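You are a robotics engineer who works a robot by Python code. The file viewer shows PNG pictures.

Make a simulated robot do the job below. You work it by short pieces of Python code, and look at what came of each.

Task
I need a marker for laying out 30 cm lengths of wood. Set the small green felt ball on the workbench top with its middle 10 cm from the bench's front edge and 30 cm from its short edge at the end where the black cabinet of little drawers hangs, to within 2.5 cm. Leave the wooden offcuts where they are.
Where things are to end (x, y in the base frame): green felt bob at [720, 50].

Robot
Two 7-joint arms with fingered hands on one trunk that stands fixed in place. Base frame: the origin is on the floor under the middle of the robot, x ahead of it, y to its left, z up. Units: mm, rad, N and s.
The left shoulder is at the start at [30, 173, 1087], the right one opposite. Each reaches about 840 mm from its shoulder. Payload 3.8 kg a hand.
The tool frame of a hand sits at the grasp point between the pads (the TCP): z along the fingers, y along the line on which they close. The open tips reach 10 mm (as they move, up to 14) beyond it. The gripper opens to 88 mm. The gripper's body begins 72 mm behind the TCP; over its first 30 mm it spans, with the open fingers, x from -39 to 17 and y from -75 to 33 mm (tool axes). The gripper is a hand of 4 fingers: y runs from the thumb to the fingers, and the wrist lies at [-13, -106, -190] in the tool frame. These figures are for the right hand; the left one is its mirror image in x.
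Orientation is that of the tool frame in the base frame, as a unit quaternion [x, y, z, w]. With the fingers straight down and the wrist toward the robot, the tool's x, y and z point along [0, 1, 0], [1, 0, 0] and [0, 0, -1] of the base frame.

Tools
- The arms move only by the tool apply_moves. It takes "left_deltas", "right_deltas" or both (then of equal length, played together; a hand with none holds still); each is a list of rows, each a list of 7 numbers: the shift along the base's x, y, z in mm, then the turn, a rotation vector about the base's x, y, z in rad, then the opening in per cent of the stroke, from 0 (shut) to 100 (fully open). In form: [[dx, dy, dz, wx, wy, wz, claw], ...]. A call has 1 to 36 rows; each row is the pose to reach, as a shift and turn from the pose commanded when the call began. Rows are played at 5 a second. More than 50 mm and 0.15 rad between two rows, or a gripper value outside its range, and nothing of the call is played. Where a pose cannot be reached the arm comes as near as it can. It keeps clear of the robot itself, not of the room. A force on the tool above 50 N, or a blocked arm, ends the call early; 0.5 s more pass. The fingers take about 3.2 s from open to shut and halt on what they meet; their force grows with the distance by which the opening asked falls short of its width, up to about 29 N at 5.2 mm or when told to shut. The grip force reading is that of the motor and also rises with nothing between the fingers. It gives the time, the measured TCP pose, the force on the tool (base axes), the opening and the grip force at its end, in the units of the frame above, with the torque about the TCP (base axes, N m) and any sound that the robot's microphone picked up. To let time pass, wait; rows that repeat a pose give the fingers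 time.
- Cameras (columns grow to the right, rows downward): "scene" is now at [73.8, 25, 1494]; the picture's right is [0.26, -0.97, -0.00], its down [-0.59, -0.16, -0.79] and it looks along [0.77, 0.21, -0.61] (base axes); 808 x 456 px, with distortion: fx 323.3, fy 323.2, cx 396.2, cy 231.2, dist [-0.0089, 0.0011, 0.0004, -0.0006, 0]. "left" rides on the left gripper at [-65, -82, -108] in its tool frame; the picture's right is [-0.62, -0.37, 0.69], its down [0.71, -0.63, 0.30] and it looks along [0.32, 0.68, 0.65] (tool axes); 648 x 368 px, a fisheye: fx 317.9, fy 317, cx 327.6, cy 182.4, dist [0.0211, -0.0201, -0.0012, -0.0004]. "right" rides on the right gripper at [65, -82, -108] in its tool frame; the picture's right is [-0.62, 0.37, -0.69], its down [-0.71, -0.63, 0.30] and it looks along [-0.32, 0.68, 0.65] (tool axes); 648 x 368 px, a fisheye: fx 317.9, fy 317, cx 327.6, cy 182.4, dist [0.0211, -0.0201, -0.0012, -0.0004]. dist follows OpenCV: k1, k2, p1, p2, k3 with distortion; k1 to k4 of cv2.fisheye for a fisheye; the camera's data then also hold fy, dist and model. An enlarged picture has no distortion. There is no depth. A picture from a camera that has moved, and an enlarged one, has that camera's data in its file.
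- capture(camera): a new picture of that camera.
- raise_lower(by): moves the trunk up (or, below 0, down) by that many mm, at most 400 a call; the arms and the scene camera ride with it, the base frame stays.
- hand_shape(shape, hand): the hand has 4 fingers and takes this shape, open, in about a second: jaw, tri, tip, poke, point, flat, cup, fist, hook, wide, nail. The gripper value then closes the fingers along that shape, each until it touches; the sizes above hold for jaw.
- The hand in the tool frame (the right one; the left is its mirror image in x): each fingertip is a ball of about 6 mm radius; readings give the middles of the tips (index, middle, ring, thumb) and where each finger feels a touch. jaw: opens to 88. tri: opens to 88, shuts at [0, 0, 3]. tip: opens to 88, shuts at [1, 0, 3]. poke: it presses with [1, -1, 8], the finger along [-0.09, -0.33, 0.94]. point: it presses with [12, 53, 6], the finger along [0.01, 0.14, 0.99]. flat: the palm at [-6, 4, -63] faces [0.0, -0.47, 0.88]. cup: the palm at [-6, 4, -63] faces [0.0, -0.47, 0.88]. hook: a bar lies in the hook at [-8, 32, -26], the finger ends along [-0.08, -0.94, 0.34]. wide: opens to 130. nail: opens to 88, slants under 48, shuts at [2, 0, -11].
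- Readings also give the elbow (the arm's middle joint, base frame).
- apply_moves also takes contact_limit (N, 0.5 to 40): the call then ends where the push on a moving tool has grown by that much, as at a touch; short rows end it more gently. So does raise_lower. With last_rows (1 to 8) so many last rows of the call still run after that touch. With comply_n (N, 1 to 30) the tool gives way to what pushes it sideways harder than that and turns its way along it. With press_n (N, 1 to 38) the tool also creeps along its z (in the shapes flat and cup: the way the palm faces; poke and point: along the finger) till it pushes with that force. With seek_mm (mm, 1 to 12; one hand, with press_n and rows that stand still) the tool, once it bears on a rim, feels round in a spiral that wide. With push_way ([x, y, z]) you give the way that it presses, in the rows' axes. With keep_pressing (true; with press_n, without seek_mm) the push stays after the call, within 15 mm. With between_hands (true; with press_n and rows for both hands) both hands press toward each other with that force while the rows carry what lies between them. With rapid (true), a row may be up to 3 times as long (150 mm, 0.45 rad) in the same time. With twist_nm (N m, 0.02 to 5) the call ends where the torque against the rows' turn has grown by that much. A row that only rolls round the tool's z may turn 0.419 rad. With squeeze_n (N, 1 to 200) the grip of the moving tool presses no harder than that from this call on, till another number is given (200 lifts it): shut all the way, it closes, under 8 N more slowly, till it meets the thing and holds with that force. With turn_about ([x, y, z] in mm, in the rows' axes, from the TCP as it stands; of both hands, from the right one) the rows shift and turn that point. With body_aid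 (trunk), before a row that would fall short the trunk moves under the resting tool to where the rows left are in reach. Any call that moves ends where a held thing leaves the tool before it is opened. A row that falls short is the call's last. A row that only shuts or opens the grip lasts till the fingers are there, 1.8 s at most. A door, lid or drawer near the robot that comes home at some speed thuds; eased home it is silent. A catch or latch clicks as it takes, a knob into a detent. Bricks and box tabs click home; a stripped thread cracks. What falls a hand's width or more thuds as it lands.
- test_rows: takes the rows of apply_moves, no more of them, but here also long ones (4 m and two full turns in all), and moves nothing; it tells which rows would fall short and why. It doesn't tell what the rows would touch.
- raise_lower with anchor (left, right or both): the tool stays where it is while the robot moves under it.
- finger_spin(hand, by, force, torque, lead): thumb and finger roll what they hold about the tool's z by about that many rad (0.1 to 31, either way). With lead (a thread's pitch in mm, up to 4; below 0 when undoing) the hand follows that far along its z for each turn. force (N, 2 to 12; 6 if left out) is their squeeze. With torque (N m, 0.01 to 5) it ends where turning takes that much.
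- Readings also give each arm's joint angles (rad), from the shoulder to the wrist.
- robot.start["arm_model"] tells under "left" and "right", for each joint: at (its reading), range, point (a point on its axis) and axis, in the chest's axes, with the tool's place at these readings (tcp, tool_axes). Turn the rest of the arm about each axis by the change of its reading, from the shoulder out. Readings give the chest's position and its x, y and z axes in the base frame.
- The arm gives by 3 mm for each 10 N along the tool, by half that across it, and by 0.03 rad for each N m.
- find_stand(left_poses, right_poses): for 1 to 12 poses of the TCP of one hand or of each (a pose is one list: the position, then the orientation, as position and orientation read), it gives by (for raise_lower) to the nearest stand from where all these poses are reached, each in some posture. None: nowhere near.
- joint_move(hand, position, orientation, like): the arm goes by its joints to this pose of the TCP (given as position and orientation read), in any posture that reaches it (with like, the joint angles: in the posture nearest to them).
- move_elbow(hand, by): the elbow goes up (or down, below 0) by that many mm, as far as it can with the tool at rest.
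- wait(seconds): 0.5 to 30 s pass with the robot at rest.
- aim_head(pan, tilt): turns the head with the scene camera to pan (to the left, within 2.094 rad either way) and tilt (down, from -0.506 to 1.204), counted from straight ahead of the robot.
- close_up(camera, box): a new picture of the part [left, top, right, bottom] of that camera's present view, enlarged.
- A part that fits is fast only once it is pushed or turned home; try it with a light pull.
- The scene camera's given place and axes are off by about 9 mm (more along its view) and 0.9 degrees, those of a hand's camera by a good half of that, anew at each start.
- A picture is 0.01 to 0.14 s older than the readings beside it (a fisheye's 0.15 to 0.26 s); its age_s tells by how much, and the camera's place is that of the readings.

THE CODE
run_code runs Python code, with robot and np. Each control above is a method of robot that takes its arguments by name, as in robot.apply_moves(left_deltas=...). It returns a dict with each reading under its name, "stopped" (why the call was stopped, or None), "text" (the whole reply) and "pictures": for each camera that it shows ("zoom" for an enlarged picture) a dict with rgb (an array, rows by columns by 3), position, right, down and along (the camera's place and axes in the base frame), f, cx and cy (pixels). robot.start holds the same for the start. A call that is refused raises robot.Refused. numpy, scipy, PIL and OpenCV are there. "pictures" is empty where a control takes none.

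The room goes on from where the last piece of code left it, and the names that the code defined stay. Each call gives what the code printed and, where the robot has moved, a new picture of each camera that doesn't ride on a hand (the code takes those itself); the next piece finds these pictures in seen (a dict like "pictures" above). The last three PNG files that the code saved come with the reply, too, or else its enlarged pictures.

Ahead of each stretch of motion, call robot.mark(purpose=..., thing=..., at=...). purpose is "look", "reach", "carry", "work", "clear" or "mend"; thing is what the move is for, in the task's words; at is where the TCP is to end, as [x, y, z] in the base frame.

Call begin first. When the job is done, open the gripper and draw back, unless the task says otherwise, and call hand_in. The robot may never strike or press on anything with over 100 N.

Request:
begin()

```text
The code runs in /workdir/runs/start0.
clock: 0.0
left_position: [553.7, 130.2, 975.9]
left_orientation: [0.708, 0.707, 0.0, 0.0]
left_ft_force: [0.0, 0.0, 0.7]
left_wrist_torque: [-0.02, 0.01, -0.04]
left_grip_width: 87.7
left_grasp_force: 0.1
left_shape: jaw
left_fingertips: [[-5.1, 49.4, 1.8], [9.1, 50.0, 2.9], [23.1, 50.2, 0.0], [0.0, -50.4, 0.9]]
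left_joint angles: [-0.67, 0.648, -0.716, 1.868, 0.073, 0.133, 0.009]
left_elbow: [211.9, 150.6, 1350.4]
right_position: [481.4, -262.3, 1002.7]
right_orientation: [0.707, 0.707, 0.0, 0.001]
right_ft_force: [0.0, -0.2, -0.4]
right_wrist_torque: [0.01, -0.04, -0.01]
right_grip_width: 87.6
right_grasp_force: 0.1
right_shape: jaw
right_fingertips: [[4.7, 49.0, 2.2], [-9.0, 50.3, 3.6], [-23.9, 49.4, -0.5], [0.8, -50.0, 1.3]]
right_joint angles: [-0.456, 0.279, -0.714, 2.087, 0.096, 0.134, -0.38]
right_elbow: [142.5, -250.4, 1380.9]
trunk travel left (down, up): [-94.0, 496.0]
chest position: [0.5, -0.1, 1087.6]
chest axes: [[1.0, -0.0002, -0.0003], [0.0002, 1.0, 0.0], [0.0003, 0.0, 1.0]]
head pan, tilt: [0.264, 0.656]
at 0 s; pictures: scene
```

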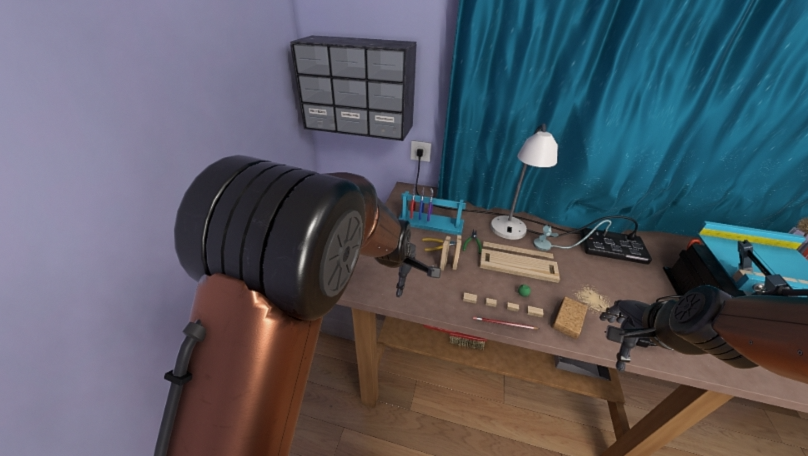

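```python
import numpy as np, cv2
from PIL import Image
print(robot.start.keys())
print(robot.start['text'])
p=robot.start['pictures']['scene']
print({k:v for k,v in p.items() if k!='rgb'})
z=robot.close_up(camera='scene',box=[420,230,620,350])
Z1=z['pictures']['zoom']
print({k:v for k,v in Z1.items() if k!='rgb'}, Z1['rgb'].shape)
z=robot.close_up(camera='scene',box=[300,160,540,340])
Z2=z['pictures']['zoom']
print({k:v for k,v in Z2.items() if k!='rgb'}, Z2['rgb'].shape)
print(robot.start['arm_model'])
```

```text
dict_keys(['stopped', 'text', 'clock', 'left_position', 'left_orientation', 'left_ft_force', 'left_wrist_torque', 'left_grip_width', 'left_grasp_force', 'left_shape', 'left_fingertips', 'left_joint angles', 'left_elbow', 'right_position', 'right_orientation', 'right_ft_force', 'right_wrist_torque', 'right_grip_width', 'right_grasp_force', 'right_shape', 'right_fingertips', 'right_joint angles', 'right_elbow', 'trunk travel left (down, up)', 'chest position', 'chest axes', 'head pan, tilt', 'pictures', 'arm_model'])
clock: 0.0
left_position: [553.7, 130.2, 975.9]
left_orientation: [0.708, 0.707, 0.0, 0.0]
left_ft_force: [0.0, 0.0, 0.7]
left_wrist_torque: [-0.02, 0.01, -0.04]
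left_grip_width: 87.7
left_grasp_force: 0.1
left_shape: jaw
left_fingertips: [[-5.1, 49.4, 1.8], [9.1, 50.0, 2.9], [23.1, 50.2, 0.0], [0.0, -50.4, 0.9]]
left_joint angles: [-0.67, 0.648, -0.716, 1.868, 0.073, 0.133, 0.009]
left_elbow: [211.9, 150.6, 1350.4]
right_position: [481.4, -262.3, 1002.7]
right_orientation: [0.707, 0.707, 0.0, 0.001]
right_ft_force: [0.0, -0.2, -0.4]
right_wrist_torque: [0.01, -0.04, -0.01]
right_grip_width: 87.6
right_grasp_force: 0.1
right_shape: jaw
right_fingertips: [[4.7, 49.0, 2.2], [-9.0, 50.3, 3.6], [-23.9, 49.4, -0.5], [0.8, -50.0, 1.3]]
right_joint angles: [-0.456, 0.279, -0.714, 2.087, 0.096, 0.134, -0.38]
right_elbow: [142.5, -250.4, 1380.9]
trunk travel left (down, up): [-94.0, 496.0]
chest position: [0.5, -0.1, 1087.6]
chest axes: [[1.0, -0.0002, -0.0003], [0.0002, 1.0, 0.0], [0.0003, 0.0, 1.0]]
head pan, tilt: [0.264, 0.656]
{'position': array([  73.8,   25. , 1494. ]), 'right': array([ 2.597e-01, -9.657e-01, -1.000e-04]), 'down': array([-0.5892, -0.1584, -0.7923]), 'along': array([ 0.7651,  0.2058, -0.6101]), 'f': 323.3, 'cx': 396.2, 'cy': 231.2, 'fy': 323.2, 'dist': array([-0.0089,  0.0011,  0.0004, -0.0006,  0.    ]), 'model': 'radial', 'age_s': 0.05}
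{'position': array([  73.8,   25. , 1494. ]), 'right': array([ 2.597e-01, -9.657e-01, -1.000e-04]), 'down': array([-0.5892, -0.1584, -0.7923]), 'along': array([ 0.7651,  0.2058, -0.6101]), 'f': 1219.2, 'cx': -65.7, 'cy': 4.6, 'age_s': 0.05} (455, 808, 3)
{'position': array([  73.8,   25. , 1494. ]), 'right': array([ 2.597e-01, -9.657e-01, -1.000e-04]), 'down': array([-0.5892, -0.1584, -0.7923]), 'along': array([ 0.7651,  0.2058, -0.6101]), 'f': 815.3, 'cx': 343.3, 'cy': 180.0, 'age_s': 0.05} (455, 808, 3)
{'left': {'at': [-0.6709, 0.64787, -0.71489, 1.86733, 0.07418, 0.13334, 0.00908], 'range': [[-2.25147, 2.25147], [-1.46608, 2.05949], [-2.56563, 2.56563], [0.03491, 2.56563], [-2.86234, 2.86234], [-2.00713, 2.00713], [-3.00197, 3.00197]], 'point': [[29.7, 119.3, -148.3], [29.7, 173.5, 0.3], [75.4, 165.8, 85.2], [213.2, 147.1, 266.4], [305.3, 144.0, 223.5], [447.6, 143.7, 79.6], [489.7, 143.7, 23.7]], 'axis': [[-0.0003, 0.3429, 0.9394], [0.6218, 0.7357, -0.2684], [-0.4725, 0.0791, -0.8778], [0.0601, 0.9965, 0.0574], [-0.7029, 0.0014, 0.7113], [0.0075, 1.0, 0.0054], [-0.602, 0.0002, 0.7985]], 'slides': [False, False, False, False, False, False, False], 'tcp': [553.5, 131.1, -110.2], 'tool_axes': [[0.0002, 1.0, -0.0001], [1.0, -0.0002, 0.0003], [0.0003, -0.0001, -1.0]]}, 'right': {'at': [-0.45605, 0.27873, -0.71367, 2.08741, 0.09617, 0.13491, -0.37978], 'range': [[-2.25147, 2.25147], [-1.46608, 2.05949], [-2.56563, 2.56563], [0.03491, 2.56563], [-2.86234, 2.86234], [-2.00713, 2.00713], [-3.00197, 3.00197]], 'point': [[29.7, -119.2, -148.3], [29.7, -173.4, 0.3], [53.6, -194.3, 91.7], [142.6, -249.4, 294.7], [233.0, -264.0, 250.6], [374.0, -274.1, 105.7], [416.1, -274.1, 49.8]], 'axis': [[0.0003, 0.3429, -0.9394], [-0.4405, 0.8434, 0.3077], [0.2467, -0.2158, 0.9448], [0.2321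, 0.9597, 0.1586], [0.6963, -0.05, -0.716], [0.2962, 0.9287, 0.2231], [0.602, -0.0001, -0.7985]], 'slides': [False, False, False, False, False, False, False], 'tcp': [479.9, -261.5, -84.1], 'tool_axes': [[0.0002, 1.0, -0.0001], [1.0, -0.0002, 0.0002], [0.0002, -0.0001, -1.0]]}}
at 0 s; pictures: 002_zoom.png, 003_zoom.png
```

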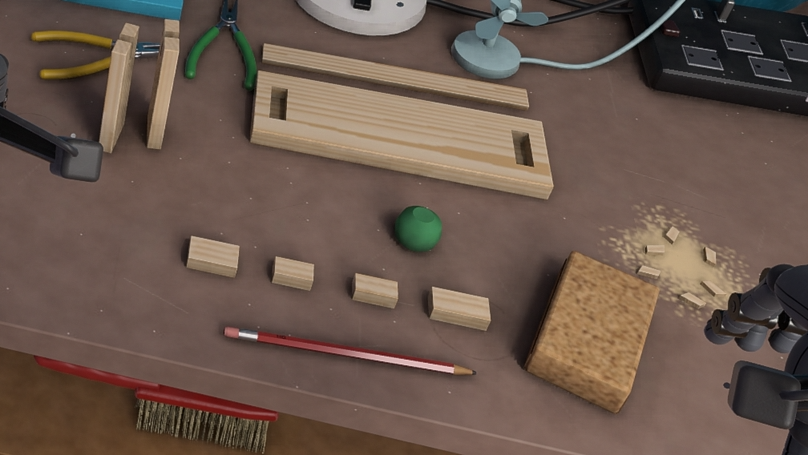

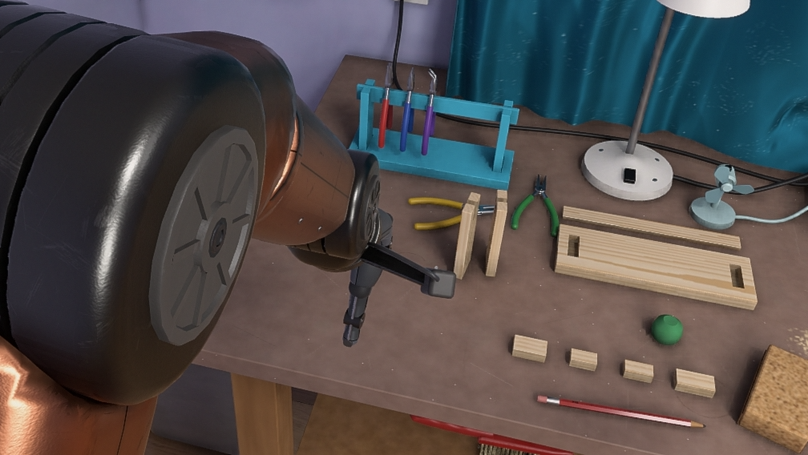

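```python
L0=robot.capture(camera='left')['pictures']['left']
R0=robot.capture(camera='right')['pictures']['right']
S0=robot.capture(camera='scene')['pictures']['scene']
for n,p in (('L0',L0),('R0',R0)):
    print({k:v for k,v in p.items() if k!='rgb'})
    Image.fromarray(p['rgb']).resize((1296,736),Image.LANCZOS).save(n+'.png')
```

```text
{'position': array([ 473.1,   65.4, 1085.4]), 'right': array([-0.3703, -0.6199, -0.6918]), 'down': array([-0.6303,  0.7148, -0.3032]), 'along': array([ 0.6824,  0.3237, -0.6554]), 'f': 317.9, 'cx': 327.6, 'cy': 182.4, 'fy': 317.0, 'dist': array([ 0.0211, -0.0201, -0.0012, -0.0004]), 'model': 'fisheye', 'age_s': 0.234}
{'position': array([ 398.4, -196.4, 1109.8]), 'right': array([ 0.3683, -0.6193,  0.6933]), 'down': array([-0.63  , -0.7147, -0.3038]), 'along': array([ 0.6838, -0.3249, -0.6534]), 'f': 317.9, 'cx': 327.6, 'cy': 182.4, 'fy': 317.0, 'dist': array([ 0.0211, -0.0201, -0.0012, -0.0004]), 'model': 'fisheye', 'age_s': 0.196}
at 0 s; pictures: L0.png, R0.png
```

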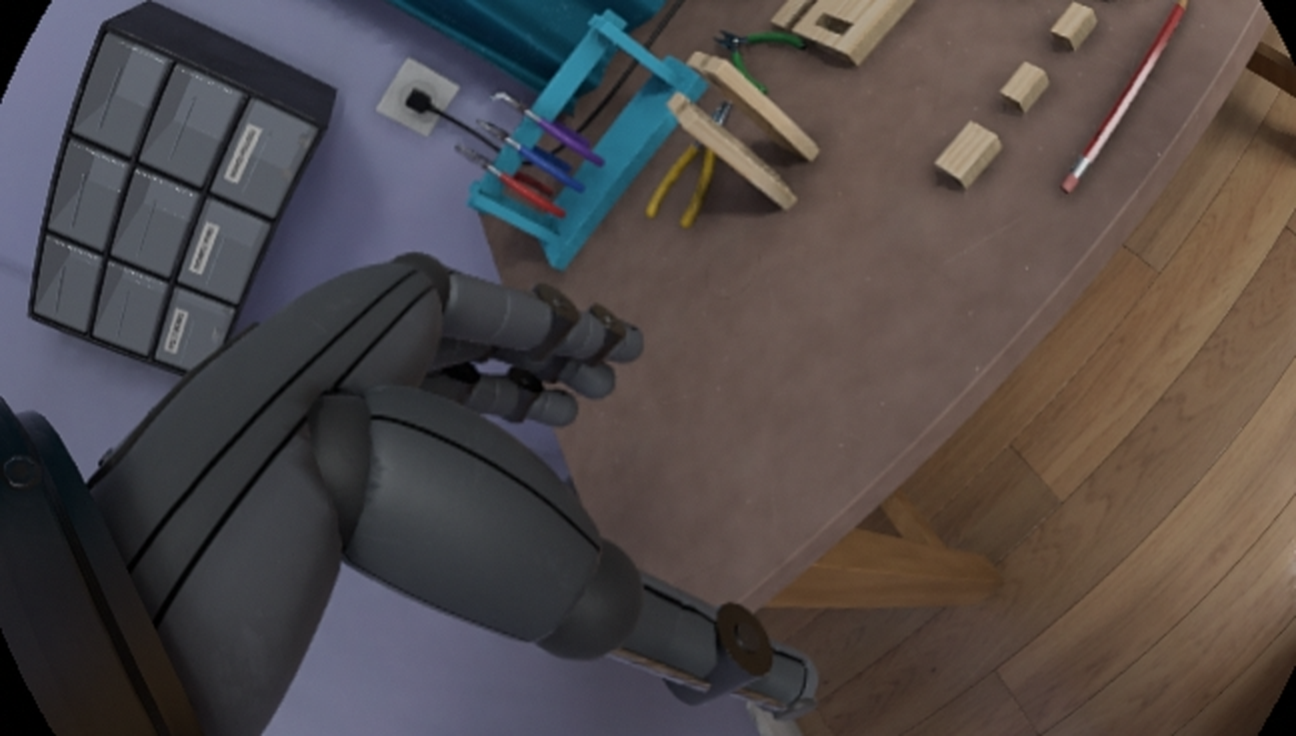

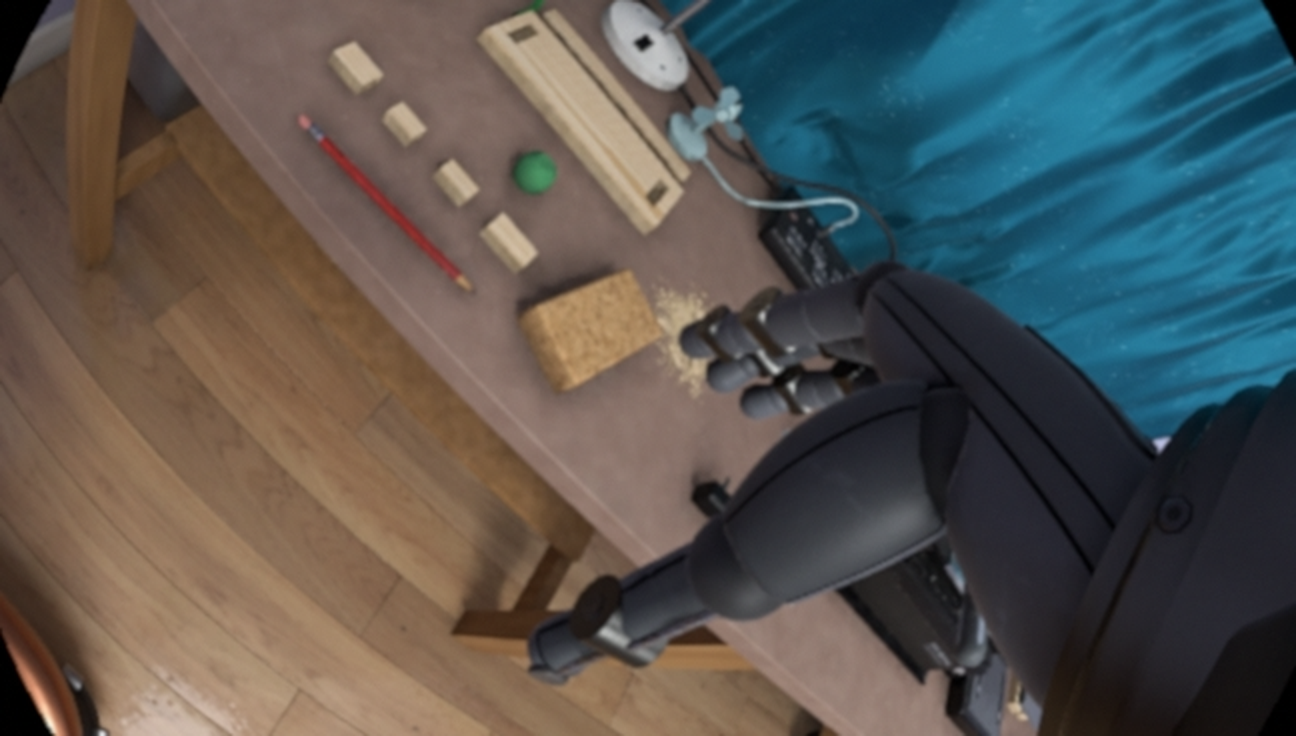

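```python
def ray(p,u,v):
    K=np.array([[p['f'],0,p['cx']],[0,p.get('fy',p['f']),p['cy']],[0,0,1.]])
    pt=np.array([[[u,v]]],float)
    m=p.get('model')
    if m=='fisheye': x,y=cv2.fisheye.undistortPoints(pt,K,np.array(p['dist'],float))[0,0]
    elif m=='radial': x,y=cv2.undistortPoints(pt,K,np.array(p['dist'],float))[0,0]
    else: x,y=(u-p['cx'])/p['f'],(v-p['cy'])/p['f']
    d=x*np.array(p['right'])+y*np.array(p['down'])+np.array(p['along'])
    return np.array(p['position'],float),d/np.linalg.norm(d)
def proj(p,X):
    X=np.atleast_2d(np.array(X,float))-p['position']
    c=np.stack([X@p['right'],X@p['down'],X@p['along']],1)
    K=np.array([[p['f'],0,p['cx']],[0,p.get('fy',p['f']),p['cy']],[0,0,1.]])
    m=p.get('model')
    if m=='fisheye': return cv2.fisheye.projectPoints(c[None],np.zeros(3),np.zeros(3),K,np.array(p['dist'],float))[0][0]
    return cv2.projectPoints(c,np.zeros(3),np.zeros(3),K,np.array(p['dist'],float) if m=='radial' else None)[0][:,0]
def tri(rays):
    A=np.zeros((3,3));b=np.zeros(3)
    for o,d in rays:
        M=np.eye(3)-np.outer(d,d);A+=M;b+=M@o
    X=np.linalg.solve(A,b)
    return X,[round(float(np.linalg.norm(np.cross(X-o,d))),1) for o,d in rays]
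def onz(r,z):
    o,d=r;return o+d*(z-o[2])/d[2]
np.set_printoptions(precision=1,suppress=True)
h=lambda u,v:((u+.5)/2-.5,(v+.5)/2-.5)
print('ball',tri([ray(Z1,418,229),ray(R0,*h(535,173))]))
print('eraser',tri([ray(Z1,226,331),ray(R0,*h(302,119)),ray(L0,*h(1067,189))]))
print('eraser LR',tri([ray(R0,*h(302,119)),ray(L0,*h(1067,189))]))
print('pencil tip',tri([ray(Z1,475,373),ray(R0,*h(471,291))]))
print('off1',tri([ray(Z1,214,251),ray(R0,*h(358,63)),ray(L0,*h(968,151))]))
print('off2',tri([ray(Z1,294,268),ray(R0,*h(407,120)),ray(L0,*h(1024,83))]))
for cam,box in (('right',[130,0,370,160]),('left',[400,0,648,150])):
    z=robot.close_up(camera=cam,box=box)['pictures']['zoom']
    globals()['ZZ'+cam]=z
    print({k:v for k,v in z.items() if k!='rgb'})
Z3=robot.close_up(camera='scene',box=[484,268,564,313])['pictures']['zoom']
print({k:v for k,v in Z3.items() if k!='rgb'})
```

```text
ball (array([ 841.1, -183.5,  730.4]), [0.1, 0.1])
eraser (array([657. , -45.3, 767.5]), [12.6, 6.2, 8.2])
eraser LR (array([653.9, -51.4, 766. ]), [3.1, 3.1])
pencil tip (array([ 709.7, -221.1,  719.8]), [3.2, 3.2])
off1 (array([724.7, -29.4, 772.6]), [12.4, 4.6, 9.0])
off2 (array([721.3, -89. , 776.3]), [12.3, 5.8, 7.7])
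{'position': array([ 398.4, -196.4, 1109.8]), 'right': array([ 0.4, -0.6,  0.7]), 'down': array([-0.6, -0.7, -0.3]), 'along': array([ 0.7, -0.3, -0.7]), 'f': 664.7, 'cx': 547.7, 'cy': 601.1, 'age_s': 0.196}
{'position': array([ 473.1,   65.4, 1085.4]), 'right': array([-0.4, -0.6, -0.7]), 'down': array([-0.6,  0.7, -0.3]), 'along': array([ 0.7,  0.3, -0.7]), 'f': 317.6, 'cx': -33.2, 'cy': 680.9, 'age_s': 0.234}
{'position': array([  73.8,   25. , 1494. ]), 'right': array([ 0.3, -1. , -0. ]), 'down': array([-0.6, -0.2, -0.8]), 'along': array([ 0.8,  0.2, -0.6]), 'f': 3243.4, 'cx': -881.8, 'cy': -368.8, 'age_s': 0.05}
at 0 s; pictures: 007_zoom.png, 008_zoom.png, 009_zoom.png
```

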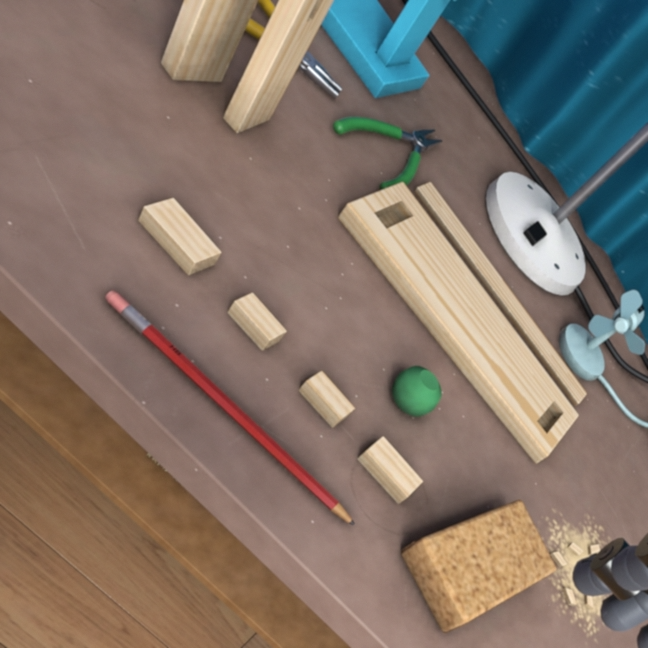

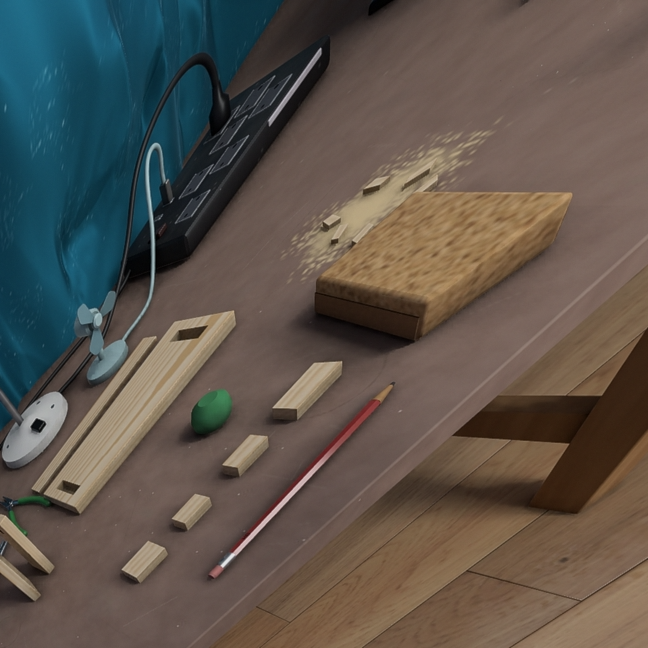

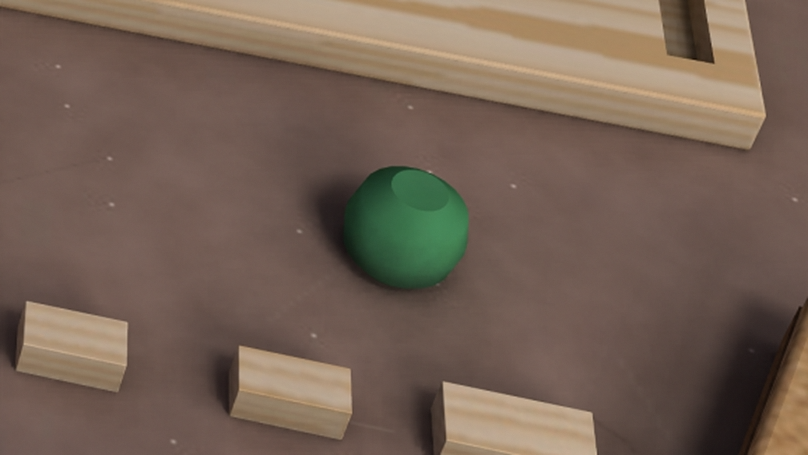

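```python
ZR,ZL=ZZright,ZZleft
print('ball',tri([ray(ZR,416,391),ray(ZL,211,412)]))
print('eraser',tri([ray(ZR,109,295),ray(ZL,212,575)]))
print('tip',tri([ray(ZR,353,524),ray(ZL,394,382)]))
ZL2=robot.close_up(camera='left',box=[450,0,600,100])['pictures']['zoom']
ZL3=robot.close_up(camera='left',box=[220,80,520,330])['pictures']['zoom']
ZR2=robot.close_up(camera='right',box=[140,10,300,150])['pictures']['zoom']
for z in (ZL2,ZL3,ZR2): print(z['f'],z['cx'],z['cy'],z['rgb'].shape)
```

```text
ball (array([ 781.4, -185. ,  779.4]), [1.5, 1.5])
eraser (array([653.4, -50.6, 766.9]), [2.5, 2.5])
tip (array([ 662.6, -220.9,  772.3]), [2.0, 2.0])
659.0 -272.8 725.0 (648, 648, 3)
572.4 216.9 267.6 (648, 648, 3)
970.2 732.3 711.2 (648, 648, 3)
at 0 s; pictures: 010_zoom.png, 011_zoom.png, 012_zoom.png
```

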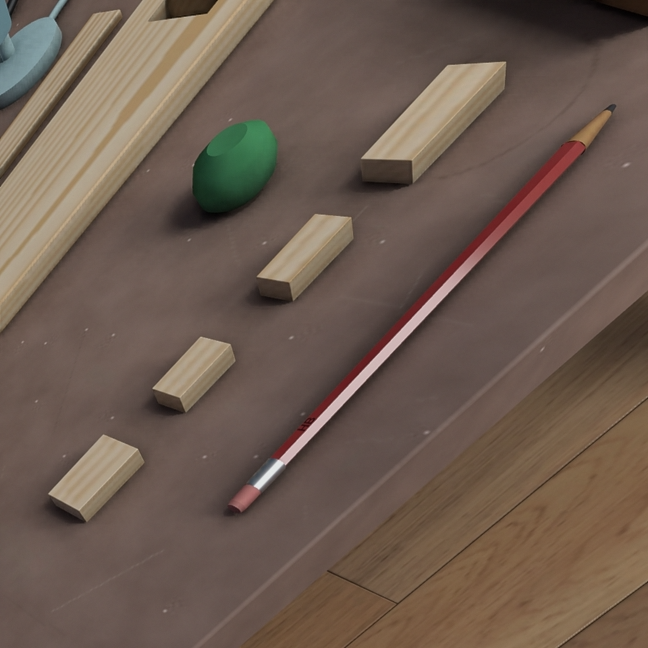

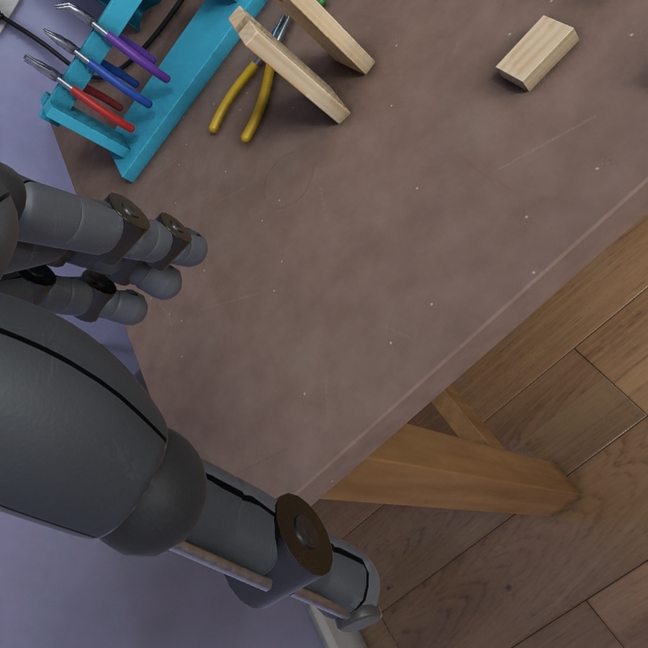

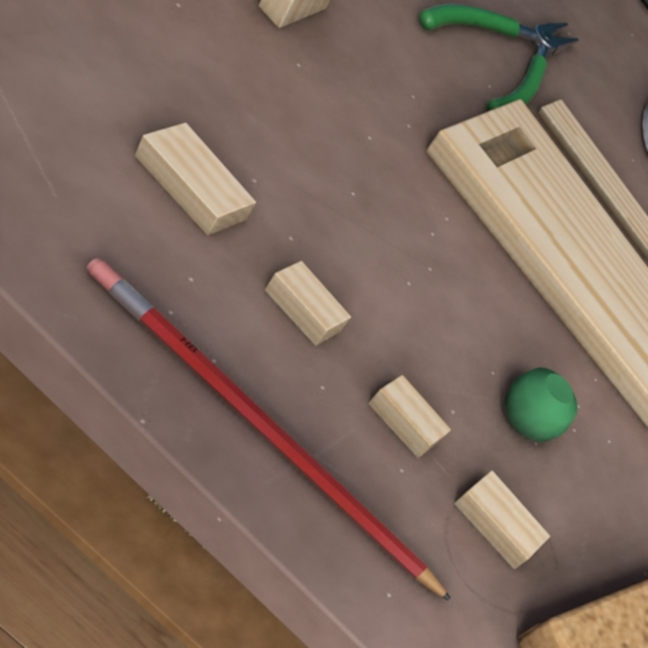

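```python
from scipy.optimize import least_squares
from scipy.spatial.transform import Rotation as Rot
obs={
'o1fl':[('R',ZR2,143,136),('L',ZL2,78,508)],'o1bl':[('R',ZR2,186,123),('L',ZL2,49,493),('S',Z1,191,236)],'o1br':[('R',ZR2,255,202),('L',ZL2,104,435),('S',Z1,239.5,245)],'o1fr':[('R',ZR2,216,218),('L',ZL2,138,448)],
'o2fl':[('R',ZR2,273,272),('L',ZL2,177,397),('S',Z3,21,344)],'o2bl':[('R',ZR2,302,261),('L',ZL2,153,388),('S',Z3,27,302)],'o2br':[('R',ZR2,350,316),('L',ZL2,201,337),('S',Z3,128,322)],'o2fr':[('R',ZR2,324,330),('L',ZL2,231,344),('S',Z3,125,366)],
'o3fl':[('R',ZR2,379,391),('L',ZL2,289,283),('S',Z3,238,388)],'o3bl':[('R',ZR2,402,375),('L',ZL2,257,278),('S',Z3,239,346)],'o3br':[('R',ZR2,450,430),('L',ZL2,315,214),('S',Z3,351,368)],'o3fr':[('R',ZR2,428,446),('L',ZL2,352,217),('S',Z3,352,411)],
'o4fl':[('R',ZR2,466,493),('L',ZL2,412,160)],'o4bl':[('R',ZR2,492,471),('L',ZL2,361,158),('S',Z3,443,382)],'o4br':[('R',ZR2,549,536),('L',ZL2,448,65),('S',Z3,593,412)],'o4fr':[('R',ZR2,525,558),('L',ZL2,506,62)],
'btop':[('R',ZR2,559,390),('L',ZL2,227,138),('S',Z3,420,190)],
'ball':[('R',ZR2,541,404),('L',ZL2,234,168),('S',Z3,406,228)],
'ptip':[('R',ZR2,449,598),('L',ZL2,615,105),('S',Z1,475,373)],
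's1':[('R',ZR2,191,279),('L',ZL2,204,457)],'s2':[('R',ZR2,142,421),('L',ZL2,426,433)],'s3':[('R',ZR2,290,238),('L',ZL2,112,417)],
's4':[('R',ZR2,353,193),('L',ZL2,36,401)],'s5':[('R',ZR2,323,391),('L',ZL2,291,338),('S',Z3,174,441)],'s6':[('R',ZR2,452,411),('L',ZL2,264,243),('S',Z3,314,335)],
's7':[('R',ZR2,388,595),('L',ZL2,626,165)],'s8':[('R',ZR2,219,519),('L',ZL2,542,349)],'s9':[('R',ZR2,491,352),('L',ZL2,190,243),('S',Z3,299,231)],
}
def corr(p,e):
    # e: shift and turn in the camera's own axes
    A=np.stack([p['right'],p['down'],p['along']],1)
    B=A@Rot.from_rotvec(e[3:]).as_matrix()
    q=dict(p);q['position']=np.array(p['position'])+A@e[:3];q['right'],q['down'],q['along']=B.T
    return q
sig={'S':np.array([4,4,7,.009,.009,.009]),'L':np.array([2.5,2.5,4,.005,.005,.005]),'R':np.array([2.5,2.5,4,.005,.005,.005])}
def BA(obs,extra=None):
    names=list(obs)
    X0=np.array([tri([ray(p,u,v) for c,p,u,v in obs[n] if c!='S'])[0] for n in names])
    def unpack(x):
        E={c:x[6*i:6*i+6]*sig[c] for i,c in enumerate('SLR')}
        return E,x[18],x[19:].reshape(-1,3)
    def res(x):
        E,zt,X=unpack(x);r=list(x[:18])
        for n,P in zip(names,X):
            for c,p,u,v in obs[n]:
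                r+=list((proj(corr(p,E[c]),P)[0]-[u,v])/1.5)
            if n[0]=='s': r.append((P[2]-zt)/0.3)
        if extra: r+=extra(E,zt,dict(zip(names,X)))
        return np.array(r)
    s=least_squares(res,np.r_[np.zeros(18),765,X0.ravel()])
    E,zt,X=unpack(s.x)
    C=np.linalg.inv(s.jac.T@s.jac)
    print('rms',np.sqrt(np.mean(s.fun[18:]**2)),'prior',s.x[:18],'zt',zt,'sd',np.sqrt(C[18,18]))
    i=names.index('ball');print('ball sd',np.sqrt(np.diag(C)[19+3*i:22+3*i]))
    return E,zt,dict(zip(names,X))
E,zt,P=BA(obs)
for n in P: print(n,P[n])
print('ball diam',124/Z3['f']*((P['ball']-Z3['position'])@Z3['along'])/np.sqrt(1+((406-Z3['cx'])/Z3['f'])**2))
print('front edge')
for c,p,u,v in [('L',ZL3,640,185),('L',ZL3,450,355),('L',ZL3,320,473),('L',ZL2,200,643),('L',ZL2,640,246),('R',ZR2,5,293),('R',ZR2,360,642),('L',ZL3,646,217),('L',ZL3,450,387),('L',ZL3,324,498),('R',ZR2,2,354),('R',ZR2,305,646)]:
    print(onz(ray(corr(p,E[c]),u,v),zt))
print('left edge')
for c,p,u,v in [('L',ZL3,55,135),('L',ZL3,74,190),('L',ZL3,128,335),('L',ZL3,148,390),('S',Z2,346,56),('S',Z2,316,108)]:
    print(onz(ray(corr(p,E[c]),u,v),zt))
```

```text
rms 1.0694724863341105 prior [ 1.3  1.  -1.7 -1.1 -0.1 -1.1  0.2 -0.4  1.3 -1.  -1.4  0.8 -0.3 -1.
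 -1.5 -2.6 -1.1  0. ] zt 754.9034454310091 sd 5.199790518704256
ball sd [5.7 2.8 5.3]
o1fl [713.  -12.8 766.6]
o1bl [735.5 -12.6 765.9]
o1br [735.2 -49.3 766. ]
o1fr [712.2 -49.5 766.6]
o2fl [715.6 -76.4 766.6]
o2bl [732.1 -77.4 766.2]
o2br [ 731.6 -105.5  766.8]
o2fr [ 714.4 -105.2  767.4]
o3fl [ 715.8 -136.6  766.4]
o3bl [ 732.  -136.7  766.1]
o3br [ 732.  -167.3  766.4]
o3fr [ 715.  -166.9  767.5]
o4fl [ 713.  -192.6  766.5]
o4bl [ 734.3 -192.6  766.4]
o4br [ 734.4 -232.5  766.5]
o4fr [ 712.3 -231.5  767.5]
btop [ 790.  -184.3  784.1]
ball [ 789.7 -183.9  768. ]
ptip [ 668.3 -220.6  760.5]
s1 [689.9 -61.9 754.9]
s2 [625.6 -99.1 755.1]
s3 [748.  -63.  754.9]
s4 [799.7 -56.2 754.8]
s5 [ 702.  -121.7  754.8]
s6 [ 752.4 -160.1  754.9]
s7 [ 650.2 -203.4  755. ]
s8 [ 620.7 -139.1  754.5]
s9 [ 792.8 -154.7  755.3]
ball diam 33.672336393073124
front edge
[622.8   0.2 754.9]
[622.2 129.3 754.9]
[620.8 242.4 754.9]
[622.6   7.7 754.9]
[ 624.4 -176.7  754.9]
[624.6 -41.6 754.9]
[ 624.3 -208.9  754.9]
[608.6  11.1 754.9]
[608.2 141.4 754.9]
[607.  248.7 754.9]
[606.3 -58.9 754.9]
[ 605.6 -195.9  754.9]
left edge
[1266.8  353.5  754.9]
[1119.   355.6  754.9]
[852.5 354.6 754.9]
[782.9 354.9 754.9]
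[1331.4  356.5  754.9]
[1150.4  358.7  754.9]
at 0 s; pictures: none, as the robot has not moved
```

```python
fe=[('L',ZL3,640,185),('L',ZL3,450,355),('L',ZL3,320,473),('L',ZL2,200,643),('L',ZL2,640,246),('R',ZR2,5,293),('R',ZR2,360,642)]
le=[('L',ZL3,55,135),('L',ZL3,74,190),('L',ZL3,128,335),('L',ZL3,148,390),('S',Z2,346,56),('S',Z2,316,108)]
def extra(E,zt,P):
    r=[(onz(ray(corr(p,E[c]),u,v),zt)[0]-621)/2.5 for c,p,u,v in fe]
    r+=[(onz(ray(corr(p,E[c]),u,v),zt)[1]-350)/2.5 for c,p,u,v in le]
    return r
E2,zt2,P2=BA(obs,extra)
for n in ('ball','btop','o1bl','o3br','o4bl'): print(n,P2[n])
for n,c,p,u,v in [('board front R','S',Z1,548,198),('board front L','S',Z1,251,143),('upright1','S',Z1,106,151),('upright2','S',Z1,154,149),('cork','S',Z1,527,367)]:
    print(n,onz(ray(corr(p,E2[c]),u,v),zt2))
Rdown=Rot.from_matrix(np.array([[0,1,0],[1,0,0],[0,0,-1.]]).T)
def ori(tilt,yaw): return Rot.from_euler('z',yaw,degrees=True)*Rot.from_euler('y',-tilt,degrees=True)*Rdown
p0=np.array(robot.start['right_position']);q0=Rot.from_quat(robot.start['right_orientation'])
for tilt in (0,10,15,20,25,30):
    g=[787,-182,778];R=ori(tilt,0)
    t=robot.test_rows(right_deltas=[[*(np.array(g)-p0),*(R*q0.inv()).as_rotvec(),60]])
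    f=robot.find_stand(right_poses=[[*g,*R.as_quat()],[720,50,778,*ori(tilt,20).as_quat()]])
    print(tilt,t['text'],'|',f['text'])
```

```text
rms 1.0412885117318396 prior [ 1.2  0.9 -1.  -1.2  0.2 -1.   0.6 -0.8  0.9 -0.6 -1.3  1.  -0.3 -1.
 -1.7 -2.8 -1.   0.3] zt 758.4670759995046 sd 3.041529945466552
ball sd [1.9 2.3 3.3]
ball [ 785.9 -184.2  771.5]
btop [ 786.1 -184.5  787.5]
o1bl [732.5 -14.1 769.4]
o3br [ 728.8 -167.6  769.9]
o4bl [ 730.9 -192.6  769.9]
board front R [ 862.4 -291.6  758.5]
board front L [860.9 -52.8 758.5]
upright1 [817.5  65.4 758.5]
upright2 [831.   26.4 758.5]
cork [ 684.5 -257.8  758.5]
0 right hand would fall short: row 1 (row 1: the arm is stretched; short by 43.0 mm and 0.0 rad; no clear posture reaches the last pose from here; with body_aid the robot looks for a place from which the rows are in reach)
right fingertips at the last pose, as now bent (base frame): [[835.0, -176.0, 776.0], [836.0, -190.0, 775.0], [836.0, -204.0, 778.0], [736.0, -181.0, 777.0]] | by: None
10 right hand would fall short: row 1 (row 1: the arm is stretched; short by 13.0 mm and 0.0 rad; the last pose is in reach with the trunk moved by -50.0 mm; with body_aid the robot looks for a place from which the rows are in reach)
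right fingertips at the last pose, as now bent (base frame): [[834.0, -176.0, 784.0], [836.0, -190.0, 784.0], [835.0, -204.0, 787.0], [737.0, -181.0, 768.0]] | by: None
15 every row is in reach
right fingertips at the last pose, as now bent (base frame): [[834.0, -176.0, 789.0], [835.0, -190.0, 788.0], [834.0, -204.0, 791.0], [738.0, -181.0, 764.0]] | by: None
20 every row is in reach
right fingertips at the last pose, as now bent (base frame): [[833.0, -176.0, 793.0], [834.0, -190.0, 792.0], [833.0, -204.0, 795.0], [739.0, -181.0, 760.0]] | by: None
25 every row is in reach
right fingertips at the last pose, as now bent (base frame): [[831.0, -176.0, 797.0], [832.0, -190.0, 796.0], [831.0, -204.0, 799.0], [741.0, -181.0, 756.0]] | by: None
30 every row is in reach
right fingertips at the last pose, as now bent (base frame): [[829.0, -176.0, 801.0], [831.0, -190.0, 800.0], [829.0, -204.0, 803.0], [743.0, -181.0, 752.0]] | by: None
at 0 s; pictures: scene
```

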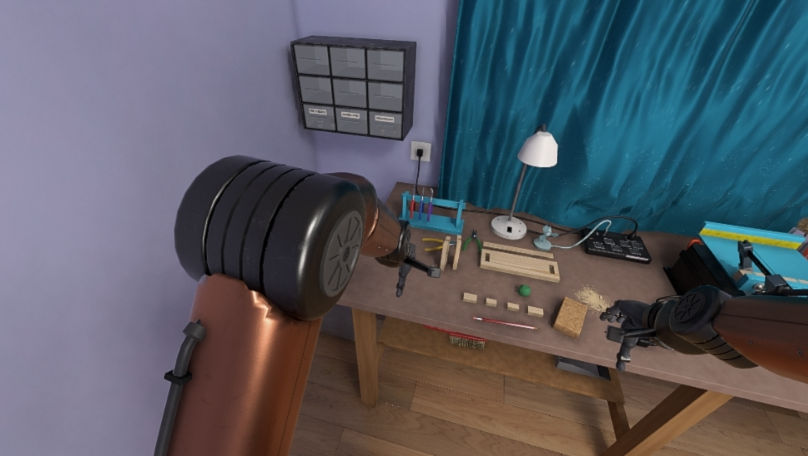

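```python
def row(g,R,c,p0=p0,q0=q0): return [*(np.array(g,float)-p0),*(R*q0.inv()).as_rotvec(),c]
for tilt in (15,16,17,18):
  for x in (785,790,795):
    rows=[row([775,-183,840],ori(tilt,0),60),row([x,-183,778],ori(tilt,0),60),row([775,-183,830],ori(tilt,0),60),row([718,50,830],ori(tilt,20),60),row([718,50,778],ori(tilt,20),60)]
    print(tilt,x,robot.test_rows(right_deltas=rows)['text'].split('\n')[0])
```

```text
15 785 every row is in reach
15 790 right hand would fall short: row 2 (row 2: the arm is stretched; short by 6.0 mm and 0.0 rad; another posture of the arm reaches the last pose; with body_aid the robot looks for a place from which the rows are in reach)
15 795 right hand would fall short: row 2 (row 2: the arm is stretched; short by 14.0 mm and 0.0 rad; another posture of the arm reaches the last pose; with body_aid the robot looks for a place from which the rows are in reach)
16 785 every row is in reach
16 790 every row is in reach
16 795 right hand would fall short: row 2 (row 2: the arm is stretched; short by 10.0 mm and 0.0 rad; another posture of the arm reaches the last pose; with body_aid the robot looks for a place from which the rows are in reach)
17 785 every row is in reach
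17 790 every row is in reach
17 795 right hand would fall short: row 2 (row 2: the arm is stretched; short by 7.0 mm and 0.0 rad; another posture of the arm reaches the last pose; with body_aid the robot looks for a place from which the rows are in reach)
18 785 every row is in reach
18 790 every row is in reach
18 795 every row is in reach
at 0 s; pictures: scene
```

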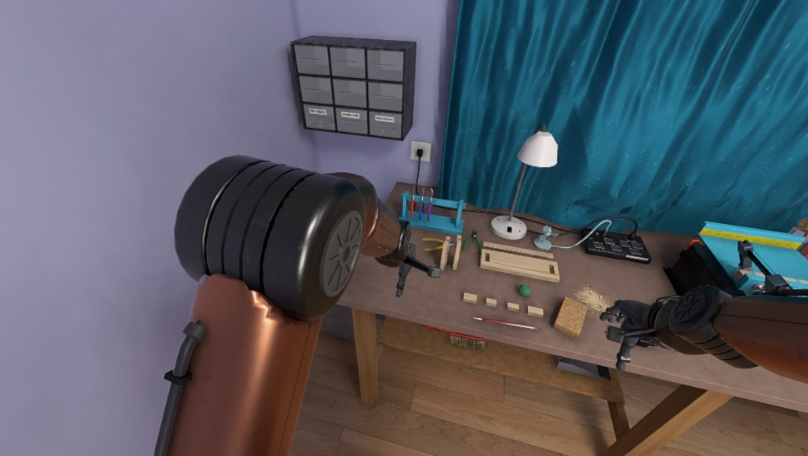

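```python
def ease(n): 
    t=np.arange(1,n+1)/n; return 3*t**2-2*t**3
def bez(pts,s):
    pts=[np.array(p,float) for p in pts]
    while len(pts)>1: pts=[a+(b-a)*s for a,b in zip(pts,pts[1:])]
    return pts[0]
Rg=ori(16,0); pre=np.array([768,-184,834.])
rv=(Rg*q0.inv()).as_rotvec()
rows=[[*(bez([p0,[715,-195,940],pre],s)-p0),*(rv*s),100-40*s] for s in ease(13)]
print(np.linalg.norm(np.diff(np.vstack([np.zeros(3),np.array(rows)[:,:3]]),axis=0),axis=1))
t=robot.test_rows(right_deltas=rows)['text'];print(t)
assert t.startswith('every')
robot.mark(purpose='reach',thing='small green felt ball',at=[783,-184,781])
r=robot.hand_shape(shape='tri',hand='right');print(r['right_fingertips'])
r=robot.apply_moves(right_deltas=rows);print(r['text'])
cmdp,cmdR=pre.copy(),Rg
R1=robot.capture(camera='right')['pictures']['right']
Image.fromarray(R1['rgb']).resize((1296,736),Image.LANCZOS).save('R1.png')
print(proj(corr(R1,E2['R']),P2['ball']))
```

```text
[ 8.4 22.9 33.5 40.  42.7 42.2 39.3 34.9 29.6 23.9 17.9 11.4  4. ]
every row is in reach
right fingertips at the last pose, as now bent (base frame): [[814.0, -178.0, 846.0], [816.0, -192.0, 845.0], [815.0, -206.0, 848.0], [719.0, -183.0, 819.0]]
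[[7.0, 49.2, 1.8], [-7.1, 49.8, 3.2], [-20.5, -6.3, -43.8], [0.8, -50.0, 1.3]]
clock: 4.0
left_position: [554.1, 130.3, 975.5]
left_orientation: [0.708, 0.707, 0.0, 0.0]
left_ft_force: [0.8, 0.7, 0.1]
left_wrist_torque: [-0.01, 0.01, 0.02]
left_grip_width: 87.7
left_grasp_force: 0.1
left_shape: jaw
left_fingertips: [[-5.1, 49.4, 1.8], [9.1, 50.0, 2.9], [23.1, 50.2, 0.0], [0.0, -50.4, 0.9]]
left_joint angles: [-0.67, 0.649, -0.714, 1.866, 0.075, 0.133, 0.009]
left_elbow: [211.9, 150.6, 1350.4]
right_position: [765.8, -185.5, 833.4]
right_orientation: [0.7, 0.701, 0.098, 0.096]
right_ft_force: [-0.4, 0.1, -0.4]
right_wrist_torque: [0.01, -0.01, -0.02]
right_grip_width: 52.0
right_grasp_force: 0.1
right_shape: tri
right_fingertips: [[7.4, 31.8, 3.1], [-7.3, 31.7, 3.0], [-21.2, -6.3, -46.1], [0.6, -33.8, 2.7]]
right_joint angles: [-0.023, 1.309, -0.293, 0.88, 0.232, 0.024, -0.316]
right_elbow: [353.0, -192.6, 1135.2]
right joints allow a turn about the tool's z of: [0.873, -0.524]
trunk travel left (down, up): [-94.0, 496.0]
chest position: [0.6, -0.0, 1087.6]
chest axes: [[1.0, 0.0, -0.0004], [0.0, 1.0, -0.0001], [0.0004, 0.0001, 1.0]]
head pan, tilt: [0.264, 0.656]
[[255.1 254.1]]
at 4 s; pictures: scene, R1.png
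```

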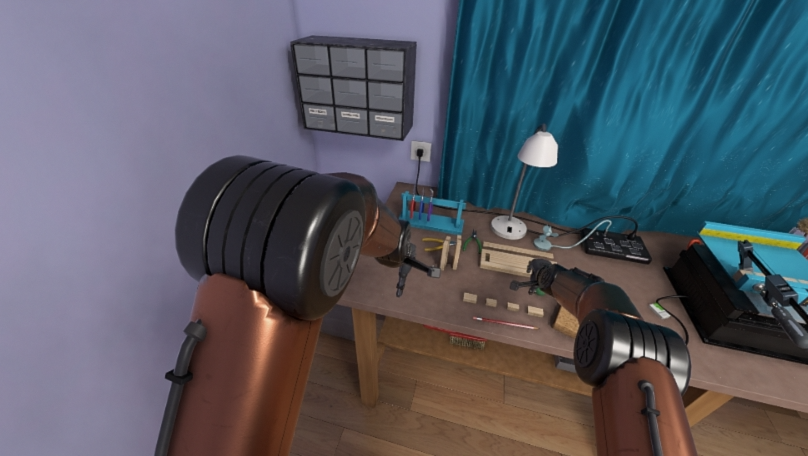

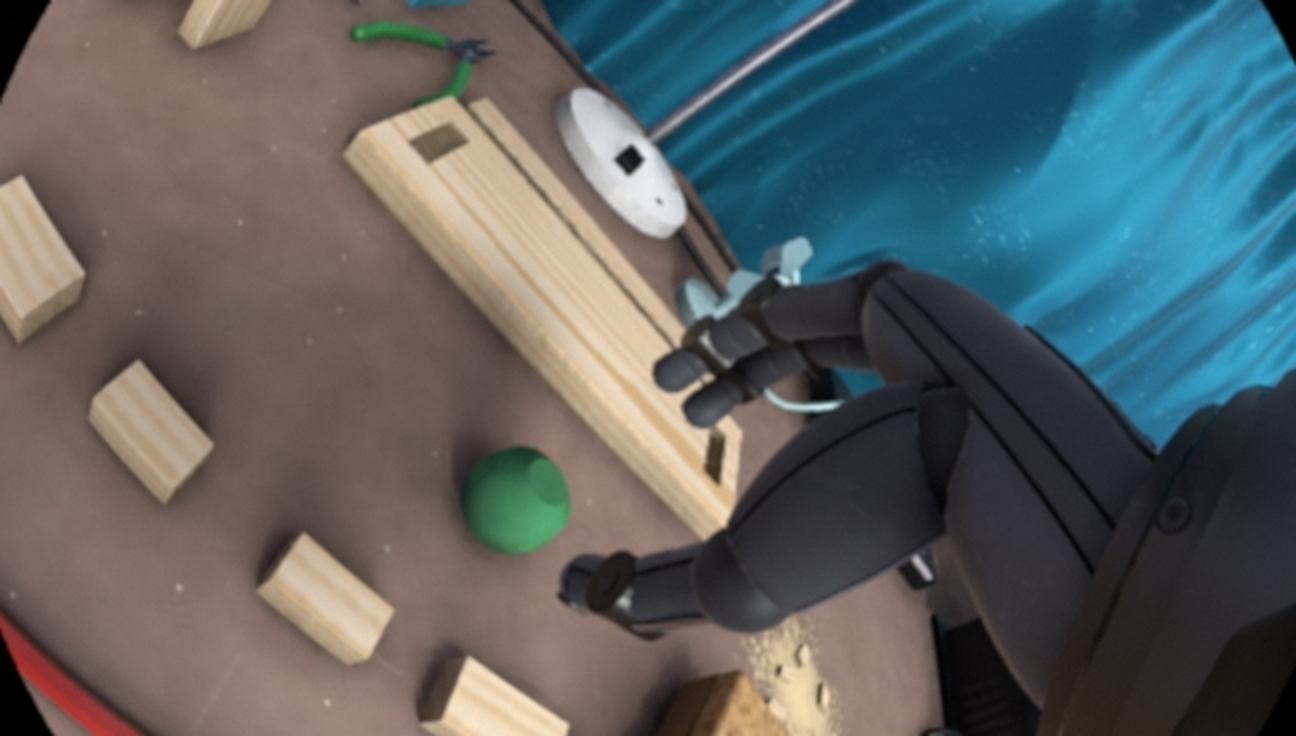

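```python
ZR3=robot.close_up(camera='right',box=[30,150,300,368])['pictures']['zoom']
ZR4=robot.close_up(camera='right',box=[215,160,385,330])['pictures']['zoom']
Z4=robot.close_up(camera='scene',box=[450,245,590,325])['pictures']['zoom']
rp=np.array(r['right_position']);rq=Rot.from_quat(r['right_orientation'])
tips=rp+rq.apply(r['right_fingertips'])
print(tips);print(proj(corr(ZR4,E2['R']),tips));print(proj(ZR4,tips))
for n in P2: print(n,proj(corr(ZR3,E2['R']),P2[n])[0])
print(proj(corr(ZR4,E2['R']),[P2['ball'],P2['btop']]))
print(ZR4['position'],rp+rq.apply([65,-82,-108]))
```

```text
[[ 797.2 -178.1  839.1]
 [ 797.1 -192.8  839.1]
 [ 747.2 -206.8  876. ]
 [ 734.  -184.9  821.6]]
[[450.  110. ]
 [504.8 172.1]
 [777.5 378.2]
 [294.3 498.6]]
[[440.1 111.4]
 [497.2 176.4]
 [784.7 390.3]
 [273.1 518.7]]
o1fl [-134.1  -20.9]
o1bl [ 31.8 -37.1]
o1br [180.1  73.6]
o1fr [ 62.7 111.5]
o2fl [196.9 180.3]
o2bl [265.  149.1]
o2br [348.8 210.6]
o2fr [296.2 250. ]
o3fl [393.2 309.7]
o3bl [429.2 268.9]
o3br [498. 318.]
o3fr [470.6 362.5]
o4fl [523.7 406.7]
o4bl [550.3 348.6]
o4br [618.4 398.1]
o4fr [600.7 458.1]
btop [611.2 221. ]
ball [588.9 232.7]
ptip [506.8 625.1]
s1 [-28.9 231.5]
s2 [-602.1  882.1]
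s3 [263.3 107.9]
s4 [372.4  41.5]
s5 [293.8 333.4]
s6 [496.7 272. ]
s7 [400.7 714.9]
s8 [-192.1  988. ]
s9 [533.8 200.4]
[[177.9 333.2]
 [238.9 301.1]]
[ 658.4 -119.7  915.5] [ 657.4 -120.9  915.2]
at 4 s; pictures: 044_zoom.png, 045_zoom.png, 046_zoom.png
```

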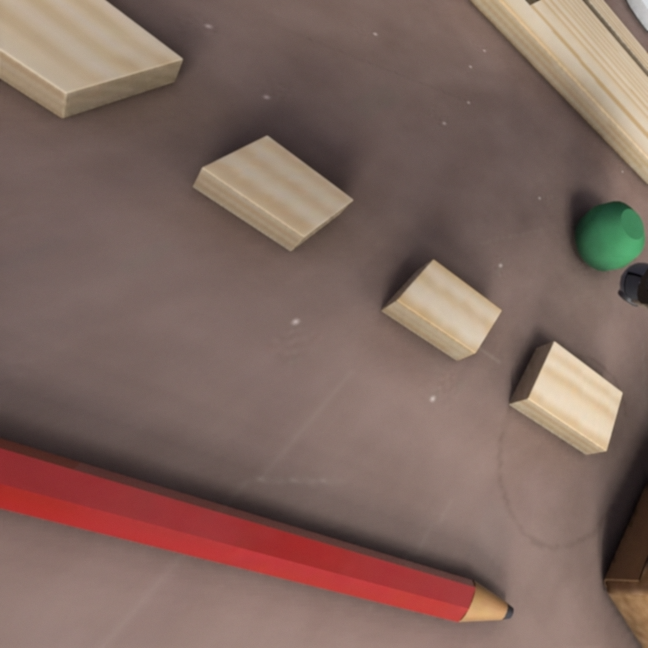

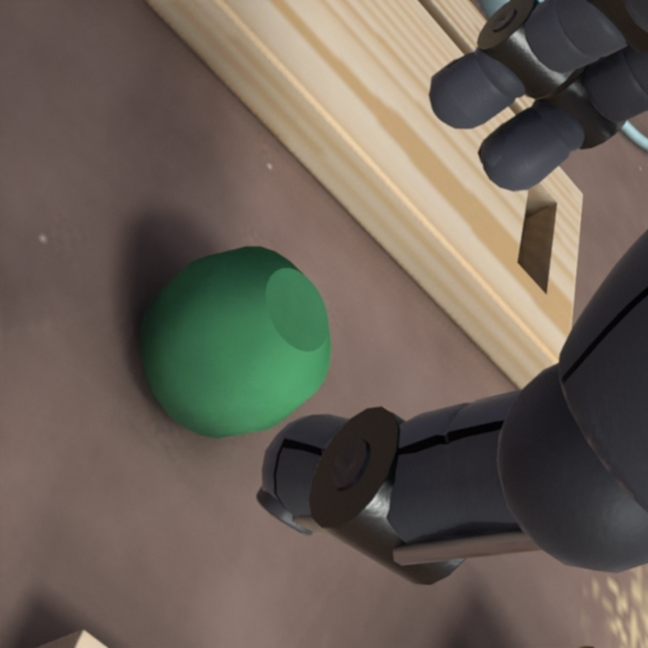

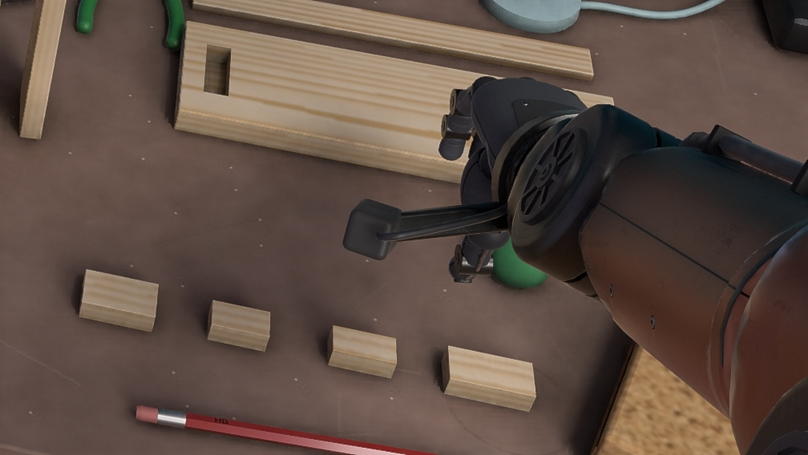

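```python
def green(p,near,rad=150):
    a=p['rgb'].astype(int)
    m=((a[...,1]>a[...,0]*1.25+3)&(a[...,1]>a[...,2]*1.1)).astype(np.uint8)
    n,lab,st,ce=cv2.connectedComponentsWithStats(m)
    c=[i for i in range(1,n) if np.linalg.norm(ce[i]-near)<rad]
    i=max(c,key=lambda i:st[i,4]);return ce[i],st[i]
print('R1',green(R1,[258,250],60))
c=robot.capture(camera='right');R2=c['pictures']['right'];print(c['text'][:80],R2['age_s'])
print('R2',green(R2,[258,250],60))
Image.fromarray(R2['rgb']).resize((1296,736),Image.LANCZOS).save('R2.png')
ZR5=robot.close_up(camera='right',box=[215,160,385,330])['pictures']['zoom']
print(green(ZR4,[236,342]),green(ZR5,[236,342],250))
Z5=robot.close_up(camera='scene',box=[484,268,564,313])['pictures']['zoom']
Image.fromarray(ZR5['rgb']).save('ZR5.png');Image.fromarray(Z5['rgb']).save('Z5.png')
```

```text
R1 (array([257.4, 250. ]), array([ 231,  224,   54,   53, 2195], dtype=int32))
taken 0.203
R2 (array([271.2, 256.3]), array([ 246,  231,   52,   51, 2057], dtype=int32))
(array([235.5, 342.5]), array([  141,   247,   190,   191, 27912], dtype=int32)) (array([235.5, 342.5]), array([  141,   247,   190,   191, 27910], dtype=int32))
at 4 s; pictures: R2.png, ZR5.png, Z5.png
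```

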